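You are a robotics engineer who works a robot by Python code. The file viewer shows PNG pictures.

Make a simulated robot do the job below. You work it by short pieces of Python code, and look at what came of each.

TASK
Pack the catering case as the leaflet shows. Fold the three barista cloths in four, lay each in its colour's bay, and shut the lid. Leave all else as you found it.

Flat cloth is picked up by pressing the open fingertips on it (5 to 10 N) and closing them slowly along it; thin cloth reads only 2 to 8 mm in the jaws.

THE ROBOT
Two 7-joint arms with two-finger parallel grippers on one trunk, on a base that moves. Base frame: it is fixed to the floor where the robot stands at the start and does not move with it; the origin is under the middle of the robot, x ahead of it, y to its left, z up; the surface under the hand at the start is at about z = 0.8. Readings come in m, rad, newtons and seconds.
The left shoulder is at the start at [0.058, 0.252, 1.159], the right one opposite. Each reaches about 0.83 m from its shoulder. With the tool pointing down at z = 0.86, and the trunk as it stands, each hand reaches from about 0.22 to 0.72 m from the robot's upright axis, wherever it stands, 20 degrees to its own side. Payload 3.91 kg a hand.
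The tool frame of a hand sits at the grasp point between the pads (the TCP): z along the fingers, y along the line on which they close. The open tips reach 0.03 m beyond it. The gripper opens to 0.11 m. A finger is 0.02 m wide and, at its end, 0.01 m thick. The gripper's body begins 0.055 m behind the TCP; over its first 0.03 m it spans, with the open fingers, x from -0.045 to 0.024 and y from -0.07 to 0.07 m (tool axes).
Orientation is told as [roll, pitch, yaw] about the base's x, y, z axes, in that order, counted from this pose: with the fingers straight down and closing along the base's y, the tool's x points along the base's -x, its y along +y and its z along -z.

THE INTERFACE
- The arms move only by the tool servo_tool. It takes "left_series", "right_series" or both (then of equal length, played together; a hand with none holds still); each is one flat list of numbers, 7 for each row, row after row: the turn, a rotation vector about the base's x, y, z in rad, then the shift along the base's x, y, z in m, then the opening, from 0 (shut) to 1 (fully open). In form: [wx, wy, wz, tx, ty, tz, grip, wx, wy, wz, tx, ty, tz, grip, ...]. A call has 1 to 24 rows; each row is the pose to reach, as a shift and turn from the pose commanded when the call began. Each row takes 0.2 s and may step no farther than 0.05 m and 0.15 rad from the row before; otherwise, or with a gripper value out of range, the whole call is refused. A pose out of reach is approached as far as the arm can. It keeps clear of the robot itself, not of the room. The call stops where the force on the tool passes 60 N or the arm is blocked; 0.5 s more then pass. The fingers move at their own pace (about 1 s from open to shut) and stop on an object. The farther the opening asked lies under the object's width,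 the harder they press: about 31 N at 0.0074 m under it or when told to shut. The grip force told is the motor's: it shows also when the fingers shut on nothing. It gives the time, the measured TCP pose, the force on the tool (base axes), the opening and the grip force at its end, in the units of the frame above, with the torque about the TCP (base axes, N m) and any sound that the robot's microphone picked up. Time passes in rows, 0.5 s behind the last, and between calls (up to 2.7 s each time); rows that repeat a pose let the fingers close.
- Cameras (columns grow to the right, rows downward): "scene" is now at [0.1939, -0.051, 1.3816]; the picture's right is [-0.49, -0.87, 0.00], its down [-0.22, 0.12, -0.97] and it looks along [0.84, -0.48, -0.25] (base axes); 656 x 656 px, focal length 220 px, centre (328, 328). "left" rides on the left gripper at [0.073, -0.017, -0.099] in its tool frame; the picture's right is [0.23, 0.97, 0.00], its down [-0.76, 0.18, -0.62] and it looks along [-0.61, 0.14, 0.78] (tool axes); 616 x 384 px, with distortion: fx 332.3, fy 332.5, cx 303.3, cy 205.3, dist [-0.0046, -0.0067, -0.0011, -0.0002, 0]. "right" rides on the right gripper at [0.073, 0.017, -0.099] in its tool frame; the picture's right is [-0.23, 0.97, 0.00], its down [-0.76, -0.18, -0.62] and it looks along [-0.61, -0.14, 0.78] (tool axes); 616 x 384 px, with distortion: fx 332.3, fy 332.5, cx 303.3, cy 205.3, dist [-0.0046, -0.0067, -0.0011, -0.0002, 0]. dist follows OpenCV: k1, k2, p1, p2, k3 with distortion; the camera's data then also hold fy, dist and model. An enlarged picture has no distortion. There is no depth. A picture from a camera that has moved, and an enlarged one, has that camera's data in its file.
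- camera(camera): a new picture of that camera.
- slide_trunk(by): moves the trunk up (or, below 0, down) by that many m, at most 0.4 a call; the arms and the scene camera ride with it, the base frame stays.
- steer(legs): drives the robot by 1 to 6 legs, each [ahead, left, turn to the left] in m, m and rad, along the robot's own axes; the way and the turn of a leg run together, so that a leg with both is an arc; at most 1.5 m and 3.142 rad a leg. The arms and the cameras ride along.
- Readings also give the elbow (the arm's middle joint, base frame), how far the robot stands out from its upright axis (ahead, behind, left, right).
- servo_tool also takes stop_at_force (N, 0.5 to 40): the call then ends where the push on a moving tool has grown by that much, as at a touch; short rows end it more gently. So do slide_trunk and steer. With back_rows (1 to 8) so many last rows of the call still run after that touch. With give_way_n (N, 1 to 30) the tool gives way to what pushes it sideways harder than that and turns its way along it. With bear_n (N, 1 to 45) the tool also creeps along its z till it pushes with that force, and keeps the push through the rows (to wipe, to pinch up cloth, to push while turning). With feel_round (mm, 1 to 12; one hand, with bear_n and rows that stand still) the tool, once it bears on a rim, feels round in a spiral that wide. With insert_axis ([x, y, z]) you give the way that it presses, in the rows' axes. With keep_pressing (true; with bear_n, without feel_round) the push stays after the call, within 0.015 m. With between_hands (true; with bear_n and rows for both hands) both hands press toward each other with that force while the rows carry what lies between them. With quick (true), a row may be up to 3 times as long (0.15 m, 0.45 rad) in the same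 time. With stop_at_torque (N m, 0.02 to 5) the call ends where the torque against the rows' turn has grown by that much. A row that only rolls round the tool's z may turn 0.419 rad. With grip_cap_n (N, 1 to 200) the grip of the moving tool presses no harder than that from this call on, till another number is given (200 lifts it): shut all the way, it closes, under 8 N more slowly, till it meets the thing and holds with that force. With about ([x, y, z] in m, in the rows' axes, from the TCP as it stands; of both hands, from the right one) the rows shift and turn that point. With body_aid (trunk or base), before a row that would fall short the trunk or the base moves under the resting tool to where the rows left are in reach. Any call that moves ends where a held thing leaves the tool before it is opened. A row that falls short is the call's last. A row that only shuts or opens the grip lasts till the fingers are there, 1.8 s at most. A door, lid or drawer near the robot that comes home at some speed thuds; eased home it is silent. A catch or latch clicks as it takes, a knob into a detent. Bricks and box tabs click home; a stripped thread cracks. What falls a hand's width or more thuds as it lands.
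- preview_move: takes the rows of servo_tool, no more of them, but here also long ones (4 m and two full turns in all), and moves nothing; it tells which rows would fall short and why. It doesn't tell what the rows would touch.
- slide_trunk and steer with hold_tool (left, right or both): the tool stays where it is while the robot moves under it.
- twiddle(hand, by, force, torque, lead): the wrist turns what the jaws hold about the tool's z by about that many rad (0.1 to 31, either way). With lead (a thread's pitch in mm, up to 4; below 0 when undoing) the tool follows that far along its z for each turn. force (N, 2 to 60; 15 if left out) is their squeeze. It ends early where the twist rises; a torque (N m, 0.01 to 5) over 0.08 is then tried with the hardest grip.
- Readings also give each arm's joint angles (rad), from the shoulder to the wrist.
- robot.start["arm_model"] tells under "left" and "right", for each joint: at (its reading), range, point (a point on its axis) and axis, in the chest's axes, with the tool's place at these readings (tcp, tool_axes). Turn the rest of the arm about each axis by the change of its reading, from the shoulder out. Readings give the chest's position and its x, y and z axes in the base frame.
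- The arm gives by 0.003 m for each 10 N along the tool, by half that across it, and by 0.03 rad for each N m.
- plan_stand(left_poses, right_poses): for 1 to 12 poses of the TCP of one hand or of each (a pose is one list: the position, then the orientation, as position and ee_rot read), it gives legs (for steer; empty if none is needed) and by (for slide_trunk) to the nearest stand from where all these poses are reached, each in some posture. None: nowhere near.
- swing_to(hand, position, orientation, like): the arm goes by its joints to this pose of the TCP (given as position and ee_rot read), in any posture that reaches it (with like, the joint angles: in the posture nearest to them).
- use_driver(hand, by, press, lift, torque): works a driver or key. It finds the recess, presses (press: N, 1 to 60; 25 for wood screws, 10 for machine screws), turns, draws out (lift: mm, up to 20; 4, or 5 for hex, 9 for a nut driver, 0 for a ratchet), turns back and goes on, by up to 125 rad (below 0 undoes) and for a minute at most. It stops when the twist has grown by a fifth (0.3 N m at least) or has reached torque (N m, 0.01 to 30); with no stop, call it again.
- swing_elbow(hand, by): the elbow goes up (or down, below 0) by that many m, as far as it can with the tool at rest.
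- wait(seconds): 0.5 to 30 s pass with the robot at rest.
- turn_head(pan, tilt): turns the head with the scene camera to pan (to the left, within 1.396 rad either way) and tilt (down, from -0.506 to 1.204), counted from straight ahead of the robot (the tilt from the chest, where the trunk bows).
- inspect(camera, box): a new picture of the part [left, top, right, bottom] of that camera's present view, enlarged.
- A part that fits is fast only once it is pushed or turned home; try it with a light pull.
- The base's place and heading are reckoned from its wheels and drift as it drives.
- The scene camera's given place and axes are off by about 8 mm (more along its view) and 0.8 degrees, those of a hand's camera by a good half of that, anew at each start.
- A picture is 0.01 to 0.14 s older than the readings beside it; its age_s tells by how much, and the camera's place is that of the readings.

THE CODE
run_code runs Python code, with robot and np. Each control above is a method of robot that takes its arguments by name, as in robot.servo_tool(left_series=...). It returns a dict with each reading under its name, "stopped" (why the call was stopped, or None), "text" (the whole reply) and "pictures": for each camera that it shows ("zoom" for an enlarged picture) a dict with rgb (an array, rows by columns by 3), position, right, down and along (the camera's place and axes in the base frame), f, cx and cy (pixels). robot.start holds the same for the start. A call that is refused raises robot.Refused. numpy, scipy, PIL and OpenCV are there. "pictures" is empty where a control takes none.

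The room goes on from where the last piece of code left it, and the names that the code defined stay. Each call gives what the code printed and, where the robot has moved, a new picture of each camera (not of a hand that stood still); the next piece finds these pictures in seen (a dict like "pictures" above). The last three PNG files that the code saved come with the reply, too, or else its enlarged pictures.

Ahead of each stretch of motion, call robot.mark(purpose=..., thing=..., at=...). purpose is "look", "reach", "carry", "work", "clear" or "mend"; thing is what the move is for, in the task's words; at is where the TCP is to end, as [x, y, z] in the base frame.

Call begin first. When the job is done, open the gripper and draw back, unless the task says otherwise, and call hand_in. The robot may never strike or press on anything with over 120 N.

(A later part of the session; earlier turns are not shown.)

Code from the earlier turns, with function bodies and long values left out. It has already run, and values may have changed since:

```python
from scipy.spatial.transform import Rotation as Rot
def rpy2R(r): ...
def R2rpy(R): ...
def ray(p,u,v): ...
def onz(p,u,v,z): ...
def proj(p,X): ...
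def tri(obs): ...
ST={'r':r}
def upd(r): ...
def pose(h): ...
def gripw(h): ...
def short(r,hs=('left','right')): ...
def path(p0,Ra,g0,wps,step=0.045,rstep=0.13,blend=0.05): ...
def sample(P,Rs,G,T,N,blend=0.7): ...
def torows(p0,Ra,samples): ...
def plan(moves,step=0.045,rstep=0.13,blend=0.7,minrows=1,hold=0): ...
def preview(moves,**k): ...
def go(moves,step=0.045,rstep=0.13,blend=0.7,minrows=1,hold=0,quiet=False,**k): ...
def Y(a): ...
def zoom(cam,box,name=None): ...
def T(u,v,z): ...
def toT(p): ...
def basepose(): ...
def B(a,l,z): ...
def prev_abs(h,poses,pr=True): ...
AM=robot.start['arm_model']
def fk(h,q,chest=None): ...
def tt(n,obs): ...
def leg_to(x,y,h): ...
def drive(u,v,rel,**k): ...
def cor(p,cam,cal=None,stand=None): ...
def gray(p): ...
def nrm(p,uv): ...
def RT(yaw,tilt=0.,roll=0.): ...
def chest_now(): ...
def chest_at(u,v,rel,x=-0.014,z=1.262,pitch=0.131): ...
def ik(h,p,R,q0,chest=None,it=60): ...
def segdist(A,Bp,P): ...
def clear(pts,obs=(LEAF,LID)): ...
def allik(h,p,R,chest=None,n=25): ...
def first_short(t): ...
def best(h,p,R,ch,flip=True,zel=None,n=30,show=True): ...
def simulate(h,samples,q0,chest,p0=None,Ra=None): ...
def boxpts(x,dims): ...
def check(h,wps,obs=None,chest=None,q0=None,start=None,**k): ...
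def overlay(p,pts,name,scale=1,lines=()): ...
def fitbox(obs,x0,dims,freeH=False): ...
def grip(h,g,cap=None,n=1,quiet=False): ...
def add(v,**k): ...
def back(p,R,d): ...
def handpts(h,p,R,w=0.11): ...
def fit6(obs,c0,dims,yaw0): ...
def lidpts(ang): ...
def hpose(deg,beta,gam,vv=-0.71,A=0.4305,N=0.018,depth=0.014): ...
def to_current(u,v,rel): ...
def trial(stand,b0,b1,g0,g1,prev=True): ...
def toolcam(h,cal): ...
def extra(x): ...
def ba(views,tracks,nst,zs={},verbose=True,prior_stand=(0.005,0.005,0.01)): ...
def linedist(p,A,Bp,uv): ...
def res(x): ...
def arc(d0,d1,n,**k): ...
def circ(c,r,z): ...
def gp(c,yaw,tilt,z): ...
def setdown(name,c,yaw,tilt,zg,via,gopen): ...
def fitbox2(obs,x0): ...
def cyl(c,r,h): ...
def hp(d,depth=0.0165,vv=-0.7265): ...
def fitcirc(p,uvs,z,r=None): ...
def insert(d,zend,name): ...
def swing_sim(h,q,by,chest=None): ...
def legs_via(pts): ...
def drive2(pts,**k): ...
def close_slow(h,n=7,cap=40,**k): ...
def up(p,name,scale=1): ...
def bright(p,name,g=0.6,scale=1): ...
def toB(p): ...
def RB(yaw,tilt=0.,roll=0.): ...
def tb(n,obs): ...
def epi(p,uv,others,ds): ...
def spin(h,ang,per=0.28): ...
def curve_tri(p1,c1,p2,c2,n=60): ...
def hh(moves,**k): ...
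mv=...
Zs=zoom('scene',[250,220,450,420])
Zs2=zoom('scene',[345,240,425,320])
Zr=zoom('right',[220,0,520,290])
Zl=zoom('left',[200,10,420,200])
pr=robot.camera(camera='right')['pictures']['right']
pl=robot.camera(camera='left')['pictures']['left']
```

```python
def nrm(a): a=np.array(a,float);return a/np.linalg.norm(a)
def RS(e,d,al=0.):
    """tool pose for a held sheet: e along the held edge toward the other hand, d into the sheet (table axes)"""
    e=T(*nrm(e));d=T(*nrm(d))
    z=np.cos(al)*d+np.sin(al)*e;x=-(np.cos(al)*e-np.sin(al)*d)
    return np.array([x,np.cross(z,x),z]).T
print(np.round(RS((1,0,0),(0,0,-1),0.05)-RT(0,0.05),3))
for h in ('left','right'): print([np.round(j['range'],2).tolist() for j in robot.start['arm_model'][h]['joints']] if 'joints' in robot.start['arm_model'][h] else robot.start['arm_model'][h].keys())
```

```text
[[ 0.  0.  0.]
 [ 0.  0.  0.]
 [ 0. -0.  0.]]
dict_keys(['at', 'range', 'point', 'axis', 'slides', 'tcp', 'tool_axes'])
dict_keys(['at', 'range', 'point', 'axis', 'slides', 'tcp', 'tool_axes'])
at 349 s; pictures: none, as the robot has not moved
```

```python
print(np.round(AM['left']['range'],2).tolist());print(np.round(AM['right']['range'],2).tolist())
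c=chest_now();print(toB(c[0]),Rot.from_matrix(c[1]).as_euler('xyz'))
def seq(h,wps,chest,q0=None,start=None,show=True):
    q=np.array(ST['r'][h+'_joint angles'] if q0 is None else q0,float)
    t,Rt,_,_=fk(h,q,chest);cur=(t,Rt) if start is None else start
    lim=np.array(AM[h]['range']);res=[]
    for w in wps:
        v=path(*cur,0,[w],0.02,0.07);N=max(1,int(np.ceil(v[3][-1])));o=simulate(h,sample(*v,N,0.0),q,chest)
        q=o[-1][0];err=max(x[1] for x in o);mg=min(np.minimum(x[0]-lim[:,0],lim[:,1]-x[0]).min() for x in o)
        res.append((err,mg,q))
        if show: print('  ',h[0],np.round(toT(w[0]),3),'err %.3f mg %.2f'%(err,mg),np.round(q,2),'el',np.round(toT(o[-1][2][3]),2),'wr',np.round(toT(o[-1][2][5]),2))
        cur=(w[0],w[1])
    return res
def dd(a,ax=(1,0,0)): return np.array(ax)*np.sin(a)+np.array([0,0,-np.cos(a)])
LW=[(T(0.59,-1.13,1.10),RS((0,-1,0),dd(0.1),0.0)),(T(0.36,-1.13,0.85),RS((0,-1,0),dd(0.9),-0.1)),(T(0.45,-1.2,1.10),RS((0.7,-0.7,0),dd(0),0.0)),(T(0.37,-1.32,1.07),RS((1,0,0),dd(0),0.0)),(T(0.37,-1.17,0.95),RS((1,0,0),dd(0),0.0)),(T(0.37,-1.32,0.84),RS((1,0,0),dd(0.7,(0,1,0)),-0.1))]
RW=[(T(0.59,-1.335,1.10),RT(1.0,0.15)),(T(0.37,-1.335,0.85),RT(0.8,0.0)),(T(0.33,-1.40,0.9),RS((0,1,0),dd(0.8),0.4)),(T(0.35,-1.36,0.795),RS((0,1,0),dd(1.45),0.5)),(T(0.45,-1.36,0.95),RS((0,1,0),dd(0.7),0.5)),(T(0.58,-1.32,1.07),RS((-1,0,0),dd(0),0.45)),(T(0.58,-1.17,0.95),RS((-1,0,0),dd(0),0.45)),(T(0.58,-1.32,0.84),RS((-1,0,0),dd(0.7,(0,1,0)),0.45))]
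for st in [(-0.03,-1.30,0.0),(0.0,-1.42,0.45),(-0.05,-1.35,0.3)]:
    for z,x,pt in [(1.262,-0.014,0.131)]:
        print(st,z);ch=chest_at(*st,x=x,z=z,pitch=pt)
        seq('left',LW,ch);seq('right',RW,ch)
```

```text
[[-1.15, 2.97], [-0.4, 2.57], [-2.57, 2.57], [0.03, 2.51], [-2.86, 2.86], [-2.01, 2.01], [-3.0, 3.0]]
[[-1.15, 2.97], [-0.4, 2.57], [-2.57, 2.57], [0.03, 2.51], [-2.86, 2.86], [-2.01, 2.01], [-3.0, 3.0]]
[0.0435 0.0002 1.1608] [0.     0.4431 0.5015]
(-0.03, -1.3, 0.0) 1.262
   l [ 0.59 -1.13  1.1 ] err 0.000 mg 0.24 [ 1.74  0.3  -1.54  0.91  1.51 -1.54 -0.96] el [ 0.3  -0.98  1.27] wr [ 0.57 -1.13  1.29]
   l [ 0.36 -1.13  0.85] err 0.000 mg 0.46 [ 1.17  0.63 -2.    2.03 -0.08 -1.49  0.36] el [ 0.22 -0.87  1.11] wr [ 0.21 -1.15  0.97]
   l [ 0.45 -1.2   1.1 ] err 0.000 mg 0.18 [ 1.54  0.4  -1.25  1.55  1.41 -1.82  0.33] el [ 0.29 -0.95  1.22] wr [ 0.45 -1.2   1.29]
   l [ 0.37 -1.32  1.07] err 0.000 mg 0.17 [ 1.45  0.14 -1.27  1.65  1.33 -1.84  1.44] el [ 0.3  -1.03  1.18] wr [ 0.37 -1.32  1.26]
   l [ 0.37 -1.17  0.95] err 0.000 mg 0.18 [ 1.23  0.58 -1.35  1.87  1.18 -1.63  1.23] el [ 0.24 -0.89  1.13] wr [ 0.37 -1.17  1.14]
   l [ 0.37 -1.32  0.84] err 0.003 mg 0.01 [ 1.12 -0.39 -1.57  0.59  0.82 -1.91  1.09] el [ 0.22 -1.2   1.1 ] wr [ 0.39 -1.44  0.99]
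   r [ 0.59  -1.335  1.1  ] err 0.000 mg 0.37 [ 1.8  -0.03 -1.75  0.59  1.84 -1.41 -0.39] el [ 0.31 -1.51  1.29] wr [ 0.57 -1.36  1.29]
   r [ 0.37  -1.335  0.85 ] err 0.000 mg 0.43 [ 1.57  0.19 -2.09  1.55  1.44 -1.03  0.63] el [ 0.3  -1.59  1.2 ] wr [ 0.37 -1.33  1.04]
   r [ 0.33 -1.4   0.9 ] err 0.000 mg 0.11 [ 1.65  0.51 -2.46  2.22 -0.16 -1.08  0.82] el [ 0.27 -1.7   1.22] wr [ 0.2  -1.47  1.02]
   r [ 0.35  -1.36   0.795] err 0.000 mg 0.06 [ 1.15  0.25 -2.5   1.54 -0.86 -1.45  0.94] el [ 0.24 -1.62  1.07] wr [ 0.18 -1.45  0.82]
   r [ 0.45 -1.36  0.95] err 0.000 mg 0.08 [ 1.91  0.38 -2.44  1.9   0.08 -0.54  0.92] el [ 0.29 -1.66  1.3 ] wr [ 0.34 -1.45  1.08]
   r [ 0.58 -1.32  1.07] err 0.075 mg 0.01 [ 1.74 -0.27 -2.13  0.14  2.38 -1.84 -2.71] el [ 0.3  -1.48  1.28] wr [ 0.58 -1.35  1.26]
   r [ 0.58 -1.17  0.95] err 0.132 mg 0.01 [ 1.6  -0.39 -2.56  0.14  2.82 -1.54 -2.55] el [ 0.29 -1.43  1.24] wr [ 0.55 -1.28  1.16]
   r [ 0.58 -1.32  0.84] err 0.121 mg 0.01 [ 1.32 -0.09 -1.96  0.14  2.69 -1.42 -2.99] el [ 0.29 -1.54  1.14] wr [ 0.55 -1.45  1.01]
(0.0, -1.42, 0.45) 1.262
   l [ 0.59 -1.13  1.1 ] err 0.033 mg 0.01 [ 1.74 -0.34 -1.53  0.04  1.55 -1.48 -1.64] el [ 0.23 -1.14  1.27] wr [ 0.53 -1.13  1.28]
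   l [ 0.36 -1.13  0.85] err 0.204 mg 0.01 [ 1.02 -0.04 -0.41  0.04  1.57 -0.76 -2.99] el [ 0.15 -1.09  1.07] wr [ 0.36 -1.    0.87]
   l [ 0.45 -1.2   1.1 ] err 0.286 mg 0.01 [ 1.71 -0.39  0.17  0.04  2.85  1.84 -2.99] el [ 0.23 -1.17  1.29] wr [ 0.54 -1.15  1.28]
   l [ 0.37 -1.32  1.07] err 0.215 mg 0.01 [ 1.64 -0.39  0.3   0.04  2.85  1.98 -2.95] el [ 0.23 -1.16  1.27] wr [ 0.54 -1.15  1.24]
   l [ 0.37 -1.17  0.95] err 0.195 mg 0.01 [ 1.42 -0.39  0.14  0.04  2.85  1.73 -2.99] el [ 0.22 -1.17  1.2 ] wr [ 0.52 -1.16  1.11]
   l [ 0.37 -1.32  0.84] err 0.225 mg 0.01 [ 1.16 -0.39 -0.08  0.04  2.85  1.49 -2.92] el [ 0.2  -1.19  1.13] wr [ 0.47 -1.19  0.97]
   r [ 0.59  -1.335  1.1  ] err 0.000 mg 0.43 [ 1.91  0.51 -1.83  1.32  1.75 -1.32  0.24] el [ 0.44 -1.64  1.31] wr [ 0.57 -1.36  1.29]
   r [ 0.37  -1.335  0.85 ] err 0.000 mg 0.48 [ 1.56  0.36 -2.09  1.75  1.31 -1.05  1.15] el [ 0.44 -1.59  1.2 ] wr [ 0.37 -1.33  1.04]
   r [ 0.33 -1.4   0.9 ] err 0.000 mg 0.01 [ 1.63  0.23 -2.56  2.34  0.12 -1.66  1.29] el [ 0.43 -1.56  1.21] wr [ 0.2  -1.47  1.02]
   r [ 0.35  -1.36   0.795] err 0.000 mg 0.01 [ 1.09  0.12 -2.55  1.6  -0.44 -1.91  0.97] el [ 0.36 -1.55  1.05] wr [ 0.18 -1.45  0.82]
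   r [ 0.45 -1.36  0.95] err 0.000 mg 0.03 [ 1.79  0.6  -2.33  2.18  0.19 -1.07  0.92] el [ 0.45 -1.67  1.26] wr [ 0.34 -1.45  1.08]
   r [ 0.58 -1.32  1.07] err 0.000 mg 0.02 [ 1.78  0.11 -2.05  0.46  2.34 -1.76 -2.38] el [ 0.42 -1.51  1.27] wr [ 0.66 -1.32  1.24]
   r [ 0.58 -1.17  0.95] err 0.088 mg 0.15 [ 1.59 -0.11 -2.02  0.34  2.38 -1.53 -2.3 ] el [ 0.35 -1.41  1.19] wr [ 0.59 -1.23  1.15]
   r [ 0.58 -1.32  0.84] err 0.074 mg 0.01 [ 1.13  0.18 -0.78  0.33  1.57 -1.4  -2.99] el [ 0.39 -1.55  1.1 ] wr [ 0.65 -1.43  0.98]
(-0.05, -1.35, 0.3) 1.262
   l [ 0.59 -1.13  1.1 ] err 0.041 mg 0.25 [ 1.75 -0.13 -1.62  0.42  1.62 -1.44 -1.32] el [ 0.21 -1.13  1.27] wr [ 0.52 -1.13  1.28]
   l [ 0.36 -1.13  0.85] err 0.184 mg 0.01 [ 0.78 -0.38 -1.57  0.04 -0.84 -0.89  0.57] el [ 0.1  -1.2   1.02] wr [ 0.3  -1.24  0.79]
   l [ 0.45 -1.2   1.1 ] err 0.189 mg 0.01 [ 1.75 -0.38 -1.57  0.04  1.68 -1.77 -0.65] el [ 0.21 -1.16  1.27] wr [ 0.52 -1.17  1.29]
   l [ 0.37 -1.32  1.07] err 0.154 mg 0.01 [ 1.66 -0.38 -1.67  0.04  2.05 -1.83  0.18] el [ 0.21 -1.16  1.25] wr [ 0.52 -1.17  1.23]
   l [ 0.37 -1.17  0.95] err 0.146 mg 0.01 [ 1.45 -0.38 -1.57  0.04  1.49 -1.68  0.14] el [ 0.2  -1.17  1.19] wr [ 0.5  -1.18  1.11]
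   l [ 0.37 -1.32  0.84] err 0.195 mg 0.01 [ 1.22 -0.38 -1.49  0.04  1.26 -1.47  0.33] el [ 0.18 -1.17  1.12] wr [ 0.45 -1.19  0.99]
   r [ 0.59  -1.335  1.1  ] err 0.000 mg 0.43 [ 1.85  0.36 -1.79  0.99  1.8  -1.36 -0.1 ] el [ 0.36 -1.58  1.3 ] wr [ 0.57 -1.36  1.29]
   r [ 0.37  -1.335  0.85 ] err 0.000 mg 0.49 [ 1.57  0.4  -2.08  1.65  1.38 -1.03  0.84] el [ 0.36 -1.6   1.2 ] wr [ 0.37 -1.33  1.04]
   r [ 0.33 -1.4   0.9 ] err 0.000 mg 0.03 [ 1.66  0.55 -2.53  2.3  -0.11 -1.34  1.01] el [ 0.36 -1.65  1.22] wr [ 0.2  -1.47  1.02]
   r [ 0.35  -1.36   0.795] err 0.000 mg 0.02 [ 1.15  0.27 -2.55  1.6  -0.64 -1.7   0.98] el [ 0.3  -1.58  1.07] wr [ 0.18 -1.45  0.82]
   r [ 0.45 -1.36  0.95] err 0.000 mg 0.03 [ 1.92  0.59 -2.47  2.04  0.11 -0.75  0.94] el [ 0.35 -1.67  1.3 ] wr [ 0.34 -1.45  1.08]
   r [ 0.58 -1.32  1.07] err 0.044 mg 0.01 [ 1.71 -0.06 -2.02  0.1   2.26 -1.89 -2.65] el [ 0.35 -1.49  1.27] wr [ 0.62 -1.34  1.25]
   r [ 0.58 -1.17  0.95] err 0.118 mg 0.06 [ 1.56 -0.24 -2.05  0.1   2.38 -1.63 -2.5 ] el [ 0.32 -1.43  1.22] wr [ 0.56 -1.24  1.16]
   r [ 0.58 -1.32  0.84] err 0.107 mg 0.01 [ 1.28  0.1  -1.69  0.1   2.5  -1.45 -2.99] el [ 0.33 -1.55  1.13] wr [ 0.6  -1.45  1.  ]
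at 349 s; pictures: none, as the robot has not moved
```

```python
wr=[(T(0.592,-1.32,1.10),RT(3.0,0.1),0)]
check('right',wr)
robot.mark(purpose='work',thing='blue barista cloth',at=list(map(float,wr[-1][0])))
r=go({'right':wr},step=0.008,grip_cap_n=2,stop_at_force=6)
print('F',toT(np.array(r['right_wrist_force'])),toT(np.array(r['left_wrist_force'])),toT(pose('right')[0]))
Zs2=zoom('scene',[330,230,450,350]);bright(Zs2,'zs',0.7)
Zr=zoom('right',[200,0,500,290]);bright(Zr,'zr',0.7,1.6)
```

```text
rows 4 hand/arm clearance {'leaf': (0.893, 0.918), 'lid': (0.392, 0.407), 'wall': (0.539, 0.566)} max err 0.0001 q end [ 2.27  0.57 -1.53  1.6   1.88 -1.7  -1.04] elbow [ 0.6939 -1.614   1.2291]
right: p=[ 0.0444 -1.4459  1.0995] rpy=[ 0.    -0.098  2.606] F=[0.2, 0.7, 0.6] T=[-0.03, -0.01, 0.01] w=0.0029 gf=4.6 q=[2.262, 0.569, -1.508, 1.599, 1.874, -1.71, -1.037] el=[0.0261, -1.7542, 1.2237]
t=350.6 base=[-0.4737, -1.5671, 0.503] chest=[-0.4359, -1.546, 1.1607] trunk=[-0.411, 0.104] stopped=None
  right joints allow a turn about the tool's z of: [4.538, -1.92]
F [-0.0819  0.7234  0.6   ] [-0.1687  0.1468 -0.6   ] [ 0.5921 -1.3199  1.0995]
at 351 s; pictures: scene, right, zs.png, zr.png
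```

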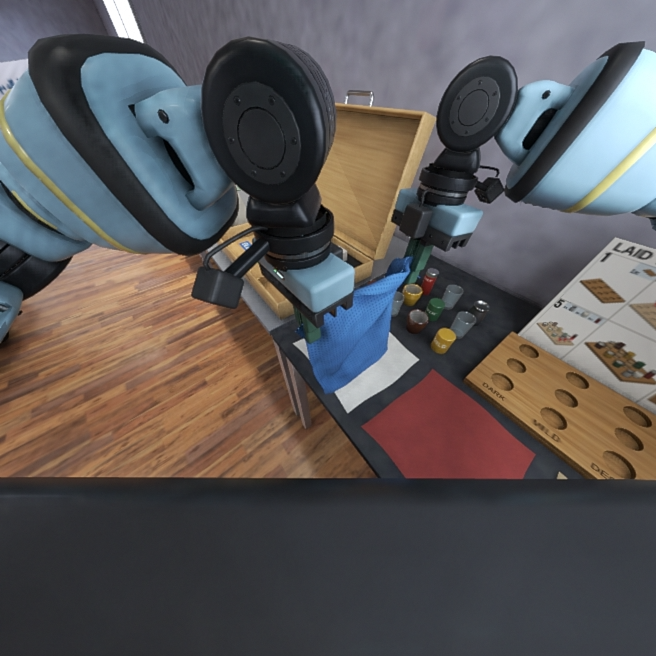

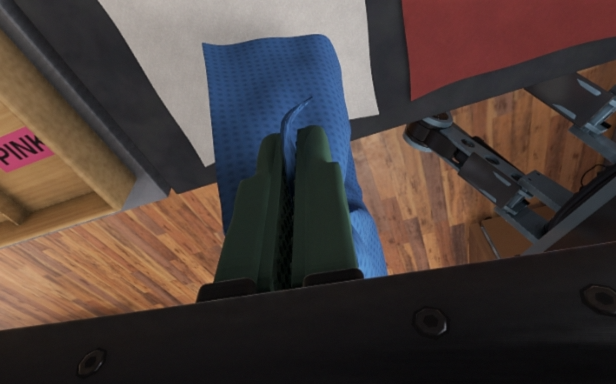

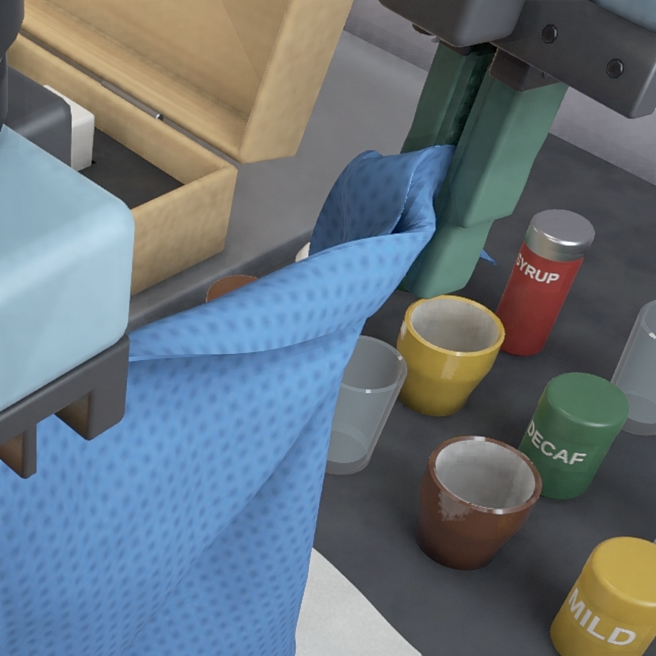

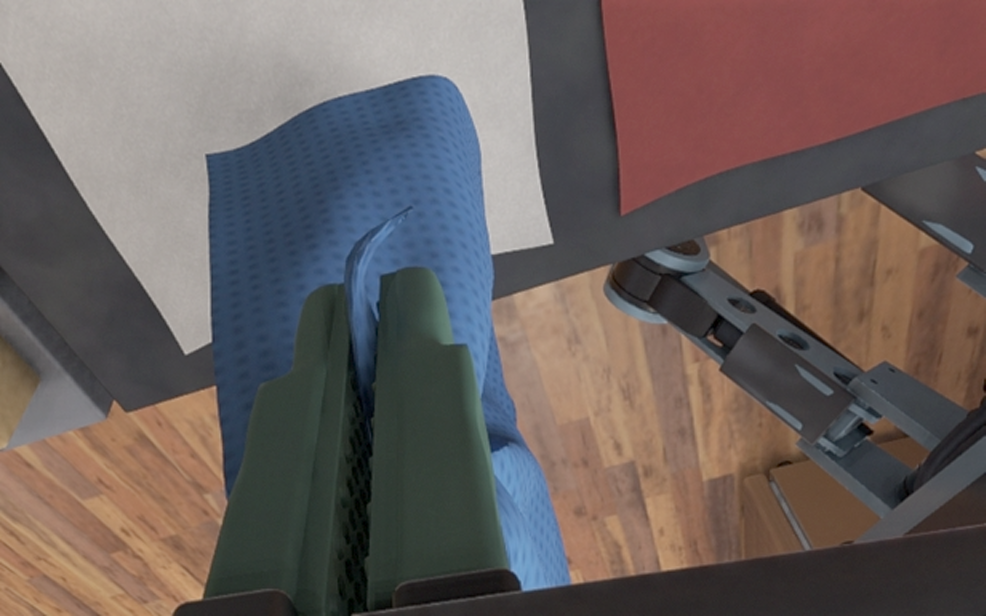

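```python
wr=[(T(0.612,-1.32,1.10),RT(3.0,0.1),0)]
robot.mark(purpose='work',thing='blue barista cloth',at=list(map(float,wr[-1][0])))
r=go({'right':wr},step=0.004,grip_cap_n=2,stop_at_force=5)
print('F',toT(np.array(r['right_wrist_force'])),toT(np.array(r['left_wrist_force'])),toT(pose('right')[0]))
Zs2=zoom('scene',[330,230,450,350]);bright(Zs2,'zs',0.7)
Zr=zoom('right',[200,0,500,290]);bright(Zr,'zr',0.7,1.6)
```

```text
right: p=[ 0.063  -1.4534  1.1009] rpy=[ 0.002 -0.1    2.61 ] F=[-2.7, 1.6, -0.4] T=[0.0, 0.03, -0.02] w=0.003 gf=3.2 q=[2.253, 0.583, -1.506, 1.552, 1.864, -1.726, -1.096] el=[0.0282, -1.7626, 1.223]
t=353.4 base=[-0.4738, -1.5671, 0.503] chest=[-0.4359, -1.5461, 1.1607] trunk=[-0.411, 0.104] stopped=None
  right joints allow a turn about the tool's z of: [4.538, -1.92]
F [-3.106   0.4502 -0.4   ] [ 3.5083  0.1482 -0.9   ] [ 0.6122 -1.3197  1.1009]
at 355 s; pictures: scene, right, zs.png, zr.png
```

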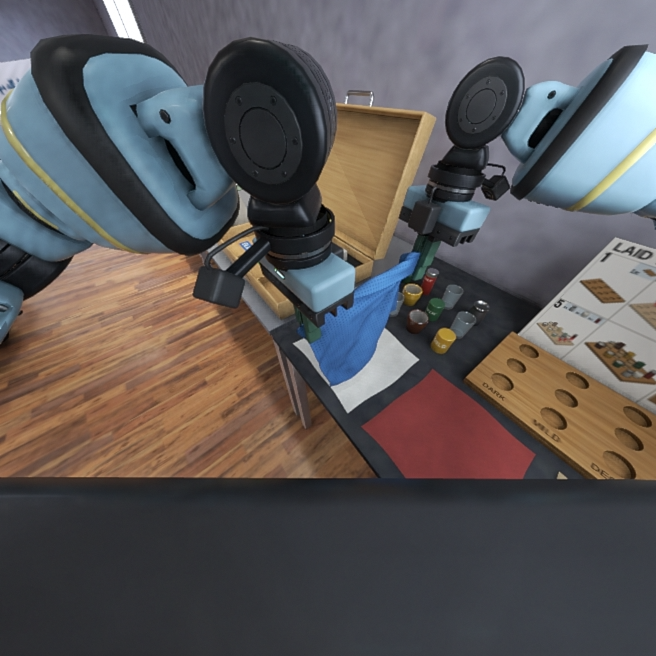

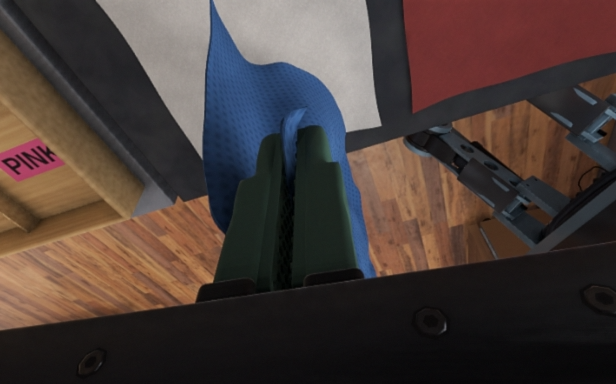

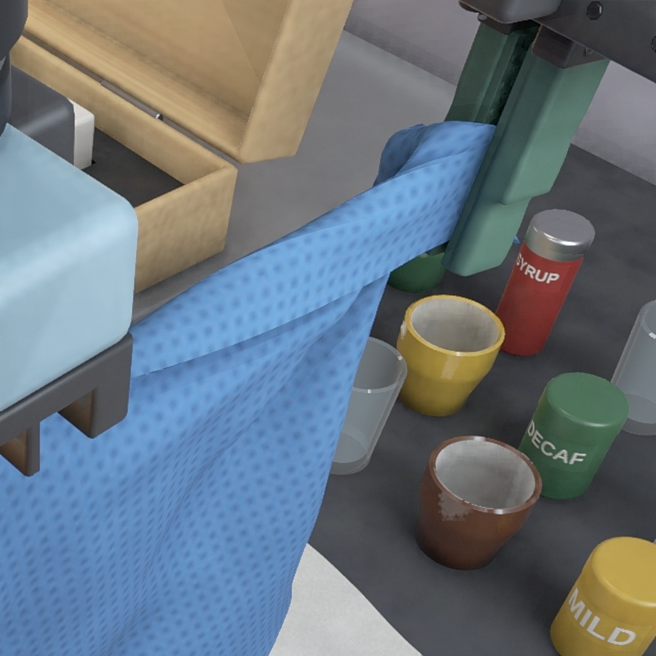

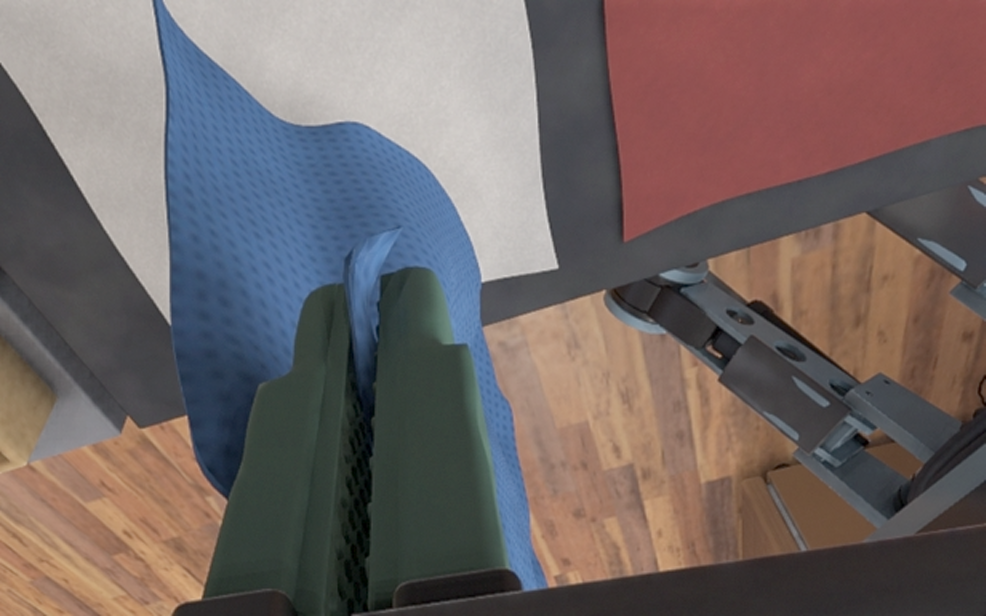

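```python
Zl=zoom('left',[200,10,420,200]);bright(Zl,'zl',0.7,1.3)
Zr=zoom('right',[240,80,360,180]);bright(Zr,'zr',0.7,1.3)
Zs=zoom('scene',[280,230,450,400]);bright(Zs,'zs',0.8)
pr=robot.camera(camera='right')['pictures']['right']
def intool(h,X): p,R=pose(h);return R.T@(X-p)
def onplane(pic,u,v,P,n):
    o,d=ray(pic,u,v);return o+d*((P-o)@n)/(d@n)
p,R=pose('right')
print(intool('right',tri([(cor(pr,'right'),306,108),(cor(Zs2,'scene'),519,242)])[0]))
```

```text
[0.0212 0.0057 0.026 ]
at 356 s; pictures: zl.png, zr.png, zs.png
```

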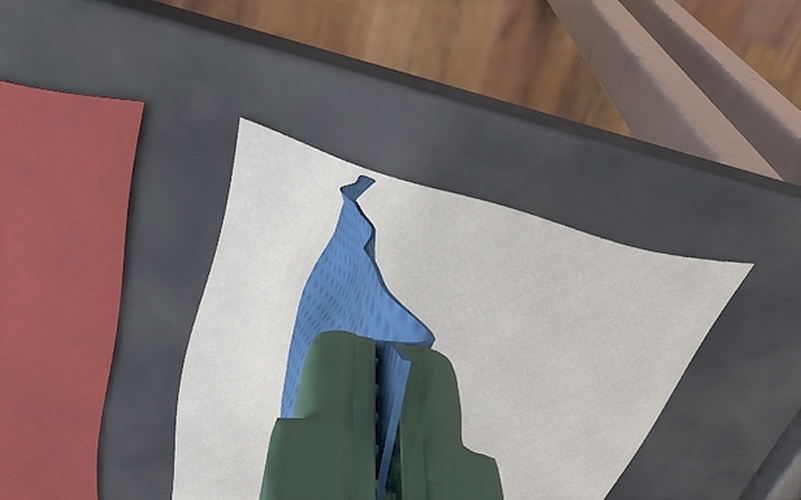

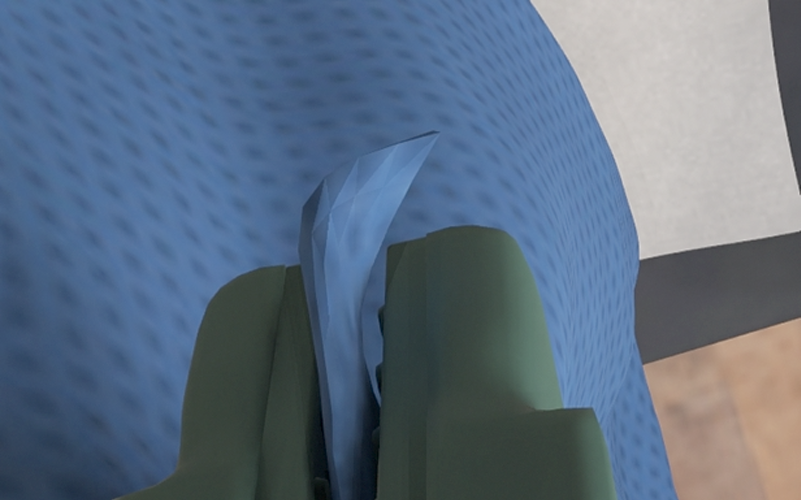

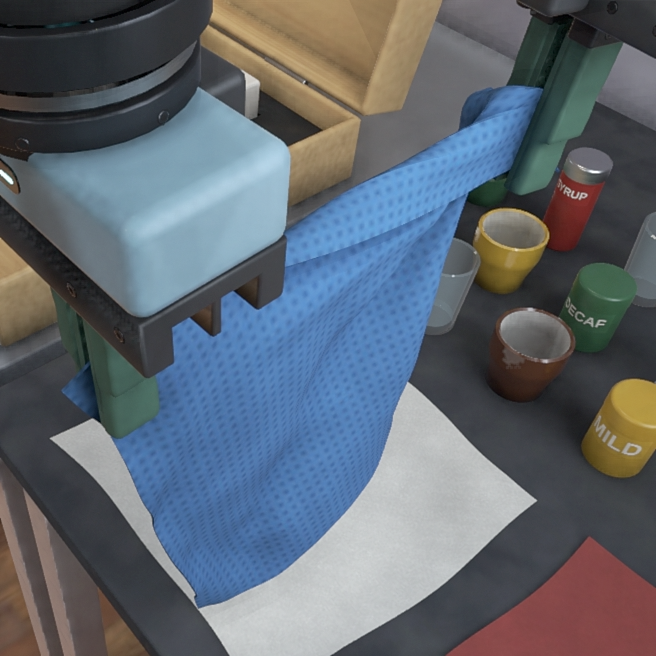

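```python
def RY(e,lean,al=0.): return RS(e,(0,np.sin(lean),-np.cos(lean)),al)   # lean>0: fingers point toward +v
LW=[(T(0.375,-1.14,1.09),RY((1,0,0),0.1,0.0)),(T(0.375,-1.25,0.96),RY((1,0,0),0.1,-0.1)),(T(0.375,-1.395,0.84),RY((1,0,0),0.3,-0.1)),(T(0.375,-1.27,0.95),RY((1,0,0),0.0,-0.1)),(T(0.375,-1.15,0.84),RY((1,0,0),-0.7,-0.1))]
RW=[(T(0.59,-1.14,1.06),RY((-1,0,0),0.3,0.0)),(T(0.59,-1.25,0.94),RY((-1,0,0),0.1,0.0)),(T(0.59,-1.395,0.84),RY((-1,0,0),0.0,0.0)),(T(0.60,-1.27,0.95),RY((-1,0,0),0.0,0.0)),(T(0.60,-1.17,0.84),RY((-1,0,0),0.0,0.0))]
for st in [(0.159,-1.629,0.895),(0.165,-1.57,0.895),(0.17,-1.55,1.0),(0.16,-1.55,0.8)]:
    print(st);ch=chest_at(*st,x=0.0435,z=1.161,pitch=0.443)
    seq('left',LW,ch);seq('right',RW,ch)
```

```text
(0.159, -1.629, 0.895)
   l [ 0.375 -1.14   1.09 ] err 0.000 mg 0.16 [ 2.15  0.51 -1.37  1.67  1.62 -1.85  0.26] el [ 0.08 -1.1   1.2 ] wr [ 0.38 -1.16  1.28]
   l [ 0.375 -1.25   0.96 ] err 0.000 mg 0.17 [ 1.96  0.38 -1.52  1.9   1.51 -1.75  0.62] el [ 0.13 -1.11  1.14] wr [ 0.39 -1.27  1.15]
   l [ 0.375 -1.395  0.84 ] err 0.000 mg 0.25 [ 1.77 -0.02 -1.8   1.92  1.22 -1.76  1.11] el [ 0.23 -1.19  1.07] wr [ 0.39 -1.45  1.02]
   l [ 0.375 -1.27   0.95 ] err 0.000 mg 0.26 [ 1.92  0.37 -1.5   1.9   1.55 -1.71  0.63] el [ 0.13 -1.12  1.12] wr [ 0.39 -1.27  1.14]
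   l [ 0.375 -1.15   0.84 ] err 0.000 mg 0.30 [ 1.63  0.4  -1.39  1.06  1.9  -1.71 -0.28] el [ 0.11 -1.13  1.04] wr [ 0.39 -1.03  0.98]
   r [ 0.59 -1.14  1.06] err 0.000 mg 0.31 [ 2.16  0.18 -1.54  1.05  1.6  -1.4  -1.36] el [ 0.62 -1.5   1.2 ] wr [ 0.59 -1.2   1.24]
   r [ 0.59 -1.25  0.94] err 0.000 mg 0.61 [ 2.03  0.43 -1.66  1.5   1.55 -1.4  -1.18] el [ 0.68 -1.56  1.15] wr [ 0.59 -1.27  1.13]
   r [ 0.59  -1.395  0.84 ] err 0.000 mg 0.58 [ 1.9   0.75 -1.81  1.93  1.38 -1.31 -1.03] el [ 0.72 -1.66  1.12] wr [ 0.59 -1.4   1.03]
   r [ 0.6  -1.27  0.95] err 0.000 mg 0.51 [ 2.06  0.45 -1.67  1.49  1.62 -1.49 -1.21] el [ 0.68 -1.57  1.16] wr [ 0.6  -1.27  1.14]
   r [ 0.6  -1.17  0.84] err 0.000 mg 0.44 [ 1.86  0.04 -1.71  0.76  1.57 -1.36 -1.52] el [ 0.59 -1.47  1.1 ] wr [ 0.6  -1.17  1.03]
(0.165, -1.57, 0.895)
   l [ 0.375 -1.14   1.09 ] err 0.000 mg 0.16 [ 2.15  0.48 -1.36  1.82  1.67 -1.85  0.46] el [ 0.1  -1.05  1.2 ] wr [ 0.38 -1.16  1.28]
   l [ 0.375 -1.25   0.96 ] err 0.000 mg 0.17 [ 1.97  0.29 -1.54  1.99  1.54 -1.74  0.81] el [ 0.16 -1.07  1.14] wr [ 0.39 -1.27  1.15]
   l [ 0.375 -1.395  0.84 ] err 0.000 mg 0.23 [ 1.78 -0.17 -1.84  1.91  1.27 -1.75  1.26] el [ 0.27 -1.17  1.07] wr [ 0.39 -1.45  1.02]
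   l [ 0.375 -1.27   0.95 ] err 0.000 mg 0.27 [ 1.92  0.29 -1.52  1.99  1.57 -1.7   0.81] el [ 0.16 -1.07  1.12] wr [ 0.39 -1.27  1.14]
   l [ 0.375 -1.15   0.84 ] err 0.000 mg 0.35 [ 1.59  0.46 -1.41  1.34  1.9  -1.6  -0.09] el [ 0.09 -1.07  1.03] wr [ 0.39 -1.03  0.98]
   r [ 0.59 -1.14  1.06] err 0.000 mg 0.33 [ 2.17  0.38 -1.53  1.41  1.59 -1.41 -1.2 ] el [ 0.67 -1.49  1.2 ] wr [ 0.59 -1.2   1.24]
   r [ 0.59 -1.25  0.94] err 0.000 mg 0.60 [ 2.03  0.59 -1.67  1.77  1.52 -1.4  -1.07] el [ 0.71 -1.55  1.16] wr [ 0.59 -1.27  1.13]
   r [ 0.59  -1.395  0.84 ] err 0.000 mg 0.38 [ 1.89  0.9  -1.83  2.13  1.31 -1.31 -0.98] el [ 0.73 -1.66  1.12] wr [ 0.59 -1.4   1.03]
   r [ 0.6  -1.27  0.95] err 0.000 mg 0.41 [ 2.06  0.61 -1.67  1.75  1.6  -1.49 -1.1 ] el [ 0.71 -1.56  1.16] wr [ 0.6  -1.27  1.14]
   r [ 0.6  -1.17  0.84] err 0.000 mg 0.54 [ 1.87  0.28 -1.73  1.21  1.51 -1.34 -1.3 ] el [ 0.65 -1.47  1.1 ] wr [ 0.6  -1.17  1.03]
(0.17, -1.55, 1.0)
   l [ 0.375 -1.14   1.09 ] err 0.000 mg 0.18 [ 2.17  0.33 -1.37  1.77  1.67 -1.83  0.45] el [ 0.1  -1.05  1.21] wr [ 0.38 -1.16  1.28]
   l [ 0.375 -1.25   0.96 ] err 0.000 mg 0.19 [ 1.99  0.14 -1.56  1.93  1.55 -1.73  0.8 ] el [ 0.16 -1.07  1.14] wr [ 0.39 -1.27  1.15]
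   l [ 0.375 -1.395  0.84 ] err 0.000 mg 0.10 [ 1.8  -0.31 -1.87  1.85  1.3  -1.72  1.23] el [ 0.26 -1.18  1.08] wr [ 0.39 -1.45  1.02]
   l [ 0.375 -1.27   0.95 ] err 0.000 mg 0.15 [ 1.94  0.14 -1.54  1.93  1.58 -1.68  0.8 ] el [ 0.16 -1.07  1.13] wr [ 0.39 -1.27  1.14]
   l [ 0.375 -1.15   0.84 ] err 0.000 mg 0.36 [ 1.61  0.31 -1.43  1.28  1.89 -1.62 -0.1 ] el [ 0.09 -1.07  1.03] wr [ 0.39 -1.03  0.98]
   r [ 0.59 -1.14  1.06] err 0.000 mg 0.34 [ 2.18  0.59 -1.53  1.64  1.58 -1.42 -1.08] el [ 0.71 -1.48  1.2 ] wr [ 0.59 -1.2   1.24]
   r [ 0.59 -1.25  0.94] err 0.000 mg 0.55 [ 2.03  0.8  -1.67  1.97  1.5  -1.41 -0.97] el [ 0.74 -1.54  1.15] wr [ 0.59 -1.27  1.13]
   r [ 0.59  -1.395  0.84 ] err 0.000 mg 0.23 [ 1.86  1.11 -1.84  2.29  1.24 -1.31 -0.91] el [ 0.75 -1.65  1.12] wr [ 0.59 -1.4   1.03]
   r [ 0.6  -1.27  0.95] err 0.000 mg 0.25 [ 2.07  0.82 -1.67  1.95  1.58 -1.5  -1.01] el [ 0.74 -1.55  1.16] wr [ 0.6  -1.27  1.14]
   r [ 0.6  -1.17  0.84] err 0.000 mg 0.53 [ 1.88  0.51 -1.74  1.47  1.47 -1.33 -1.15] el [ 0.69 -1.45  1.11] wr [ 0.6  -1.17  1.03]
(0.16, -1.55, 0.8)
   l [ 0.375 -1.14   1.09 ] err 0.000 mg 0.14 [ 2.15  0.57 -1.34  1.94  1.71 -1.86  0.59] el [ 0.11 -1.01  1.2 ] wr [ 0.38 -1.16  1.28]
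   l [ 0.375 -1.25   0.96 ] err 0.000 mg 0.16 [ 1.97  0.34 -1.54  2.08  1.56 -1.75  0.94] el [ 0.19 -1.04  1.14] wr [ 0.39 -1.27  1.15]
   l [ 0.375 -1.395  0.84 ] err 0.000 mg 0.25 [ 1.78 -0.16 -1.84  1.94  1.3  -1.76  1.36] el [ 0.3  -1.16  1.07] wr [ 0.39 -1.45  1.02]
   l [ 0.375 -1.27   0.95 ] err 0.000 mg 0.26 [ 1.92  0.34 -1.52  2.08  1.58 -1.69  0.94] el [ 0.19 -1.04  1.12] wr [ 0.39 -1.27  1.14]
   l [ 0.375 -1.15   0.84 ] err 0.000 mg 0.36 [ 1.56  0.6  -1.4   1.51  1.91 -1.52  0.  ] el [ 0.09 -1.03  1.03] wr [ 0.39 -1.03  0.98]
   r [ 0.59 -1.14  1.06] err 0.000 mg 0.32 [ 2.16  0.29 -1.53  1.37  1.6  -1.4  -1.25] el [ 0.66 -1.5   1.2 ] wr [ 0.59 -1.2   1.24]
   r [ 0.59 -1.25  0.94] err 0.000 mg 0.61 [ 2.03  0.51 -1.66  1.73  1.53 -1.4  -1.12] el [ 0.69 -1.56  1.16] wr [ 0.59 -1.27  1.13]
   r [ 0.59  -1.395  0.84 ] err 0.000 mg 0.42 [ 1.89  0.83 -1.83  2.09  1.32 -1.31 -1.04] el [ 0.72 -1.66  1.12] wr [ 0.59 -1.4   1.03]
   r [ 0.6  -1.27  0.95] err 0.000 mg 0.45 [ 2.06  0.53 -1.67  1.71  1.6  -1.49 -1.16] el [ 0.7  -1.56  1.16] wr [ 0.6  -1.27  1.14]
   r [ 0.6  -1.17  0.84] err 0.000 mg 0.54 [ 1.87  0.19 -1.73  1.16  1.52 -1.34 -1.35] el [ 0.64 -1.47  1.1 ] wr [ 0.6  -1.17  1.03]
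at 356 s; pictures: none, as the robot has not moved
```

```python
ps=cor(robot.camera(camera='scene')['pictures']['scene'],'scene');print('other leaflet foot',toT(onz(ps,520,335,0.80)))
mv={'left':[(T(0.375,-1.125,1.10),RY((1,0,0),0.1,0.0),0)],'right':[(T(0.592,-1.125,1.08),RY((-1,0,0),0.3,0.05),0)]}
mv2={'left':[(T(0.375,-1.14,1.05),RY((1,0,0),0.1,0.0),0),(T(0.375,-1.27,0.945),RY((1,0,0),0.15,-0.05),0),(T(0.375,-1.385,0.85),RY((1,0,0),0.3,-0.05),0)],
     'right':[(T(0.592,-1.14,1.03),RY((-1,0,0),0.3,0.05),0),(T(0.592,-1.265,0.93),RY((-1,0,0),0.1,0.05),0),(T(0.592,-1.375,0.84),RY((-1,0,0),-0.1,0.05),0)]}
hh(mv)
robot.mark(purpose='work',thing='blue barista cloth',at=list(map(float,mv2['left'][-1][0])))
r=go(mv,step=0.025,blend=1.5,grip_cap_n=40)
Zs=zoom('scene',[250,180,450,380]);bright(Zs,'zs',0.8)
```

```text
other leaflet foot [ 0.9944 -1.5229  0.8   ]
hand-hand gap, pinch distance [(0.07, 0.229), (0.064, 0.226), (0.059, 0.223), (0.055, 0.22), (0.052, 0.217)]
left: p=[-0.0848 -1.1808  1.0982] rpy=[ 0.096  0.    -0.394] F=[0.6, 0.6, -0.2] T=[-0.01, -0.01, -0.01] w=0.0017 gf=30.6 q=[2.239, 0.532, -1.475, 1.618, 1.679, -1.789, 0.201] el=[-0.3537, -1.0499, 1.2195]
right: p=[ 0.1191 -1.265   1.0784] rpy=[-0.298 -0.043  2.762] F=[-0.1, -0.1, 0.2] T=[-0.02, 0.01, -0.02] w=0.0026 gf=31.0 q=[2.183, 0.098, -1.52, 0.869, 1.674, -1.428, -1.473] el=[-0.0091, -1.6001, 1.2082]
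t=357.9 base=[-0.4738, -1.5671, 0.503] chest=[-0.4358, -1.5459, 1.1604] trunk=[-0.411, 0.104] stopped=None
  left joints allow a turn about the tool's z of: [3.142, -2.793]
  right joints allow a turn about the tool's z of: [4.538, -1.396]
at 358 s; pictures: scene, right, left, zs.png
```

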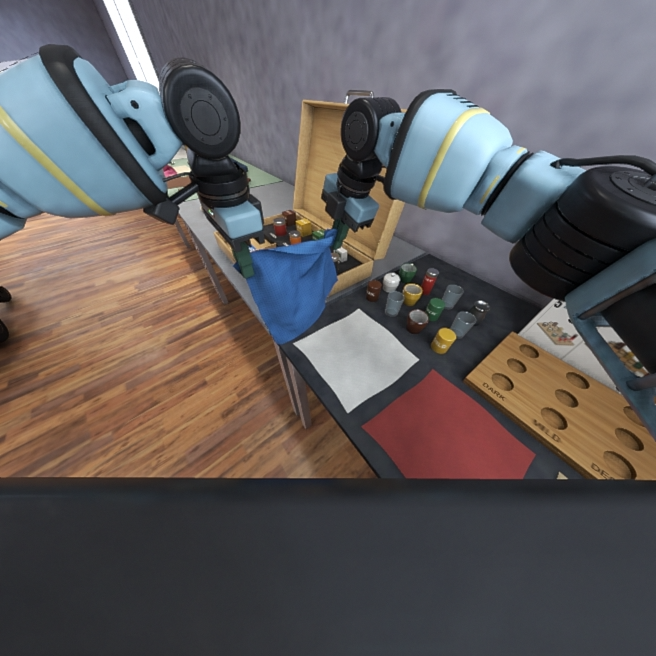

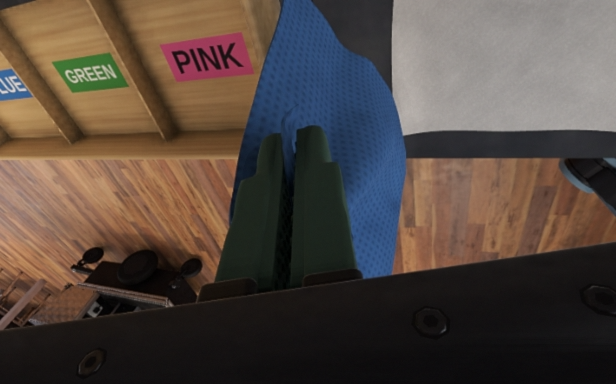

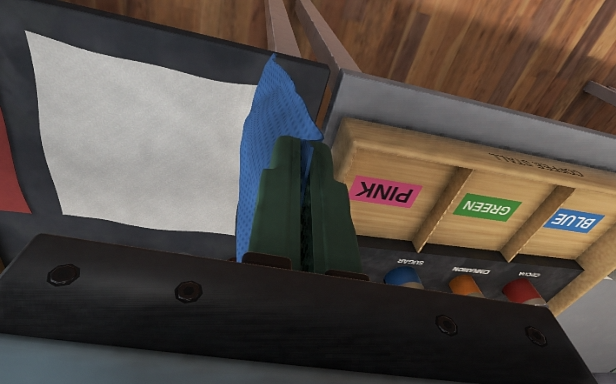

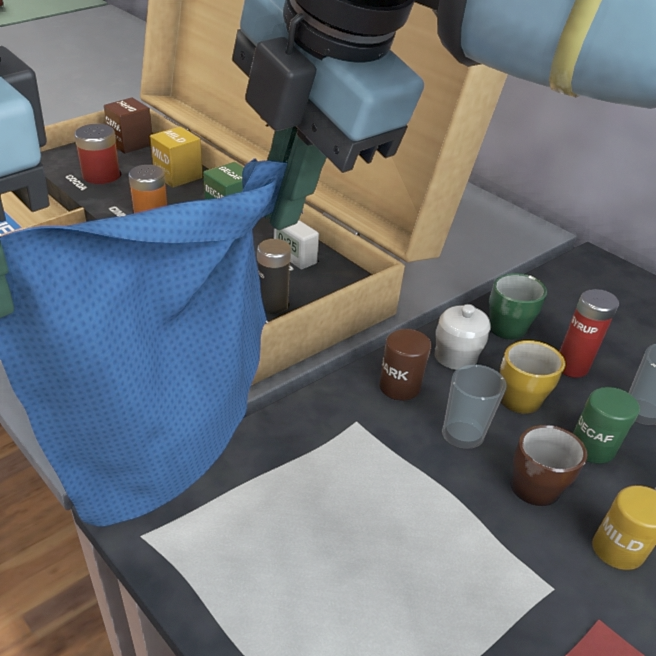

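```python
r=go(mv2,step=0.022,blend=1.0)
Zs=zoom('scene',[260,280,440,460]);bright(Zs,'zs',0.8)
```

```text
left: p=[-0.1797 -1.4236  0.8504] rpy=[ 0.302  0.043 -0.376] F=[0.3, 0.6, -0.2] T=[-0.04, 0.01, 0.02] w=0.0017 gf=31.1 q=[1.897, 0.005, -1.855, 1.981, 1.257, -1.653, 1.138] el=[-0.2392, -1.1829, 1.1016]
right: p=[ 0.0232 -1.4978  0.8409] rpy=[ 0.099 -0.053  2.745] F=[0.5, 0.3, 0.4] T=[0.05, -0.04, 0.0] w=0.0026 gf=30.9 q=[1.909, 0.654, -1.792, 1.768, 1.52, -1.374, -1.124] el=[0.0332, -1.7826, 1.1137]
t=365.3 base=[-0.4738, -1.5671, 0.503] chest=[-0.4359, -1.5454, 1.1582] trunk=[-0.411, 0.104] stopped=None
  left joints allow a turn about the tool's z of: [4.189, -1.92]
  right joints allow a turn about the tool's z of: [4.014, -1.745]
at 365 s; pictures: scene, right, left, zs.png
```

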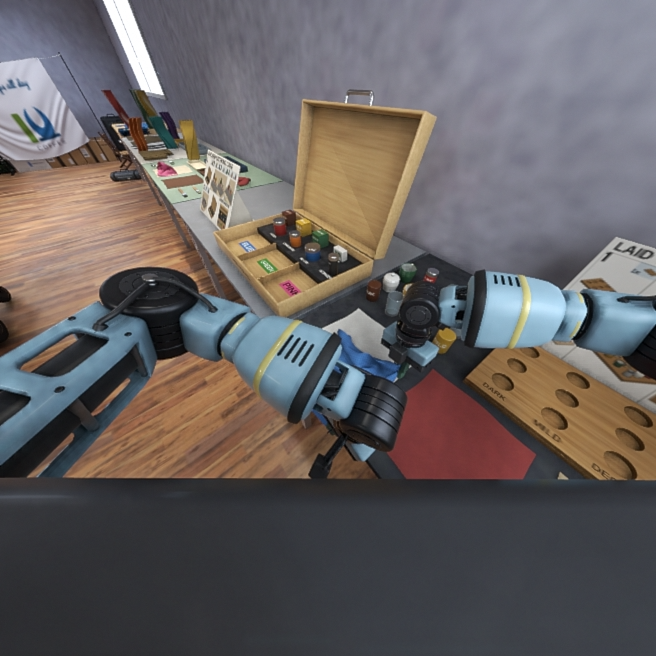

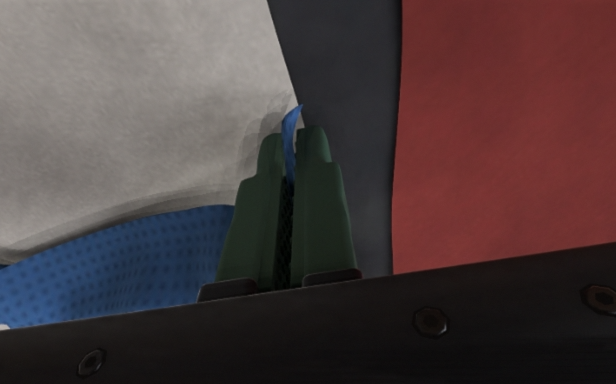

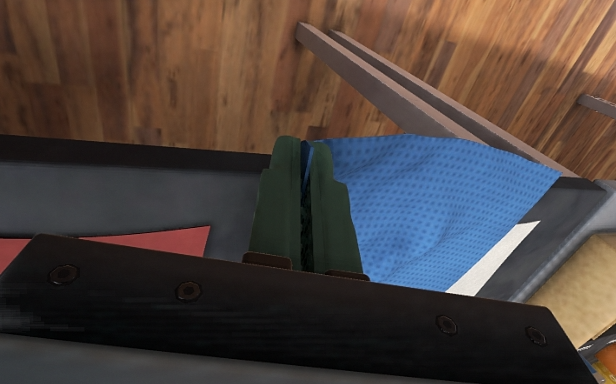

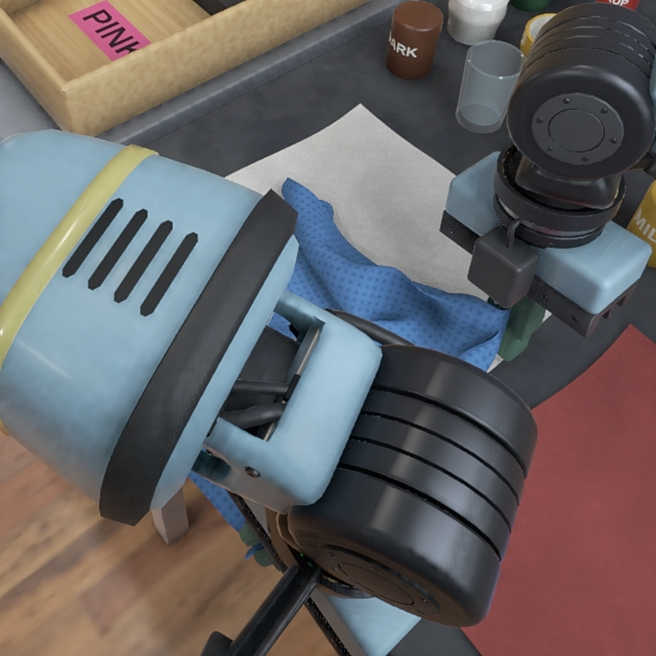

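```python
S2=cor(Zs,'scene')
for a,b in [(290,180),(330,205),(335,235),(375,265),(420,290),(490,300)]: print(a,b,toT(onz(S2,a,b,0.81)),toT(onz(S2,a,b,0.83)))
print('white corner',toT(onz(S2,360,104,0.802)))
pl=cor(robot.camera(camera='left')['pictures']['left'],'left');pr=cor(robot.camera(camera='right')['pictures']['right'],'right')
for a,b in [(560,172),(500,152),(420,134),(330,140),(445,290),(540,221)]: print(a,b,toT(onz(pl,a,b,0.803)))
for a,b in [(232,206),(150,218),(50,250),(0,268)]: print(a,b,toT(onz(pr,a,b,0.81)),toT(onz(pr,a,b,0.83)))
Zs2=zoom('scene',[325,315,415,405]);bright(Zs2,'zs',0.7)
Zl=zoom('left',[280,90,616,330]);bright(Zl,'zl',0.7,1.4)
Zr=zoom('right',[0,140,300,350]);bright(Zr,'zr',0.7,1.4)
```

```text
290 180 [ 0.5741 -1.1716  0.81  ] [ 0.5621 -1.1842  0.83  ]
330 205 [ 0.5819 -1.2119  0.81  ] [ 0.5696 -1.2229  0.83  ]
335 235 [ 0.5645 -1.2367  0.81  ] [ 0.5528 -1.2467  0.83  ]
375 265 [ 0.5688 -1.2765  0.81  ] [ 0.557  -1.2849  0.83  ]
420 290 [ 0.579  -1.3133  0.81  ] [ 0.5668 -1.3203  0.83  ]
490 300 [ 0.6128 -1.3513  0.81  ] [ 0.5993 -1.3568  0.83  ]
white corner [ 0.6895 -1.1365  0.802 ]
560 172 [ 0.3844 -1.1553  0.803 ]
500 152 [ 0.3717 -1.2312  0.803 ]
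420 134 [ 0.3645 -1.3009  0.803 ]
330 140 [ 0.3722 -1.3547  0.803 ]
445 290 [ 0.5184 -1.188   0.803 ]
540 221 [ 0.4342 -1.1307  0.803 ]
232 206 [ 0.574  -1.3361  0.81  ] [ 0.5894 -1.3431  0.83  ]
150 218 [ 0.579  -1.2996  0.81  ] [ 0.5935 -1.3128  0.83  ]
50 250 [ 0.5756 -1.2477  0.81  ] [ 0.5907 -1.2698  0.83  ]
0 268 [ 0.5727 -1.2188  0.81  ] [ 0.5883 -1.2459  0.83  ]
at 365 s; pictures: zs.png, zl.png, zr.png
```

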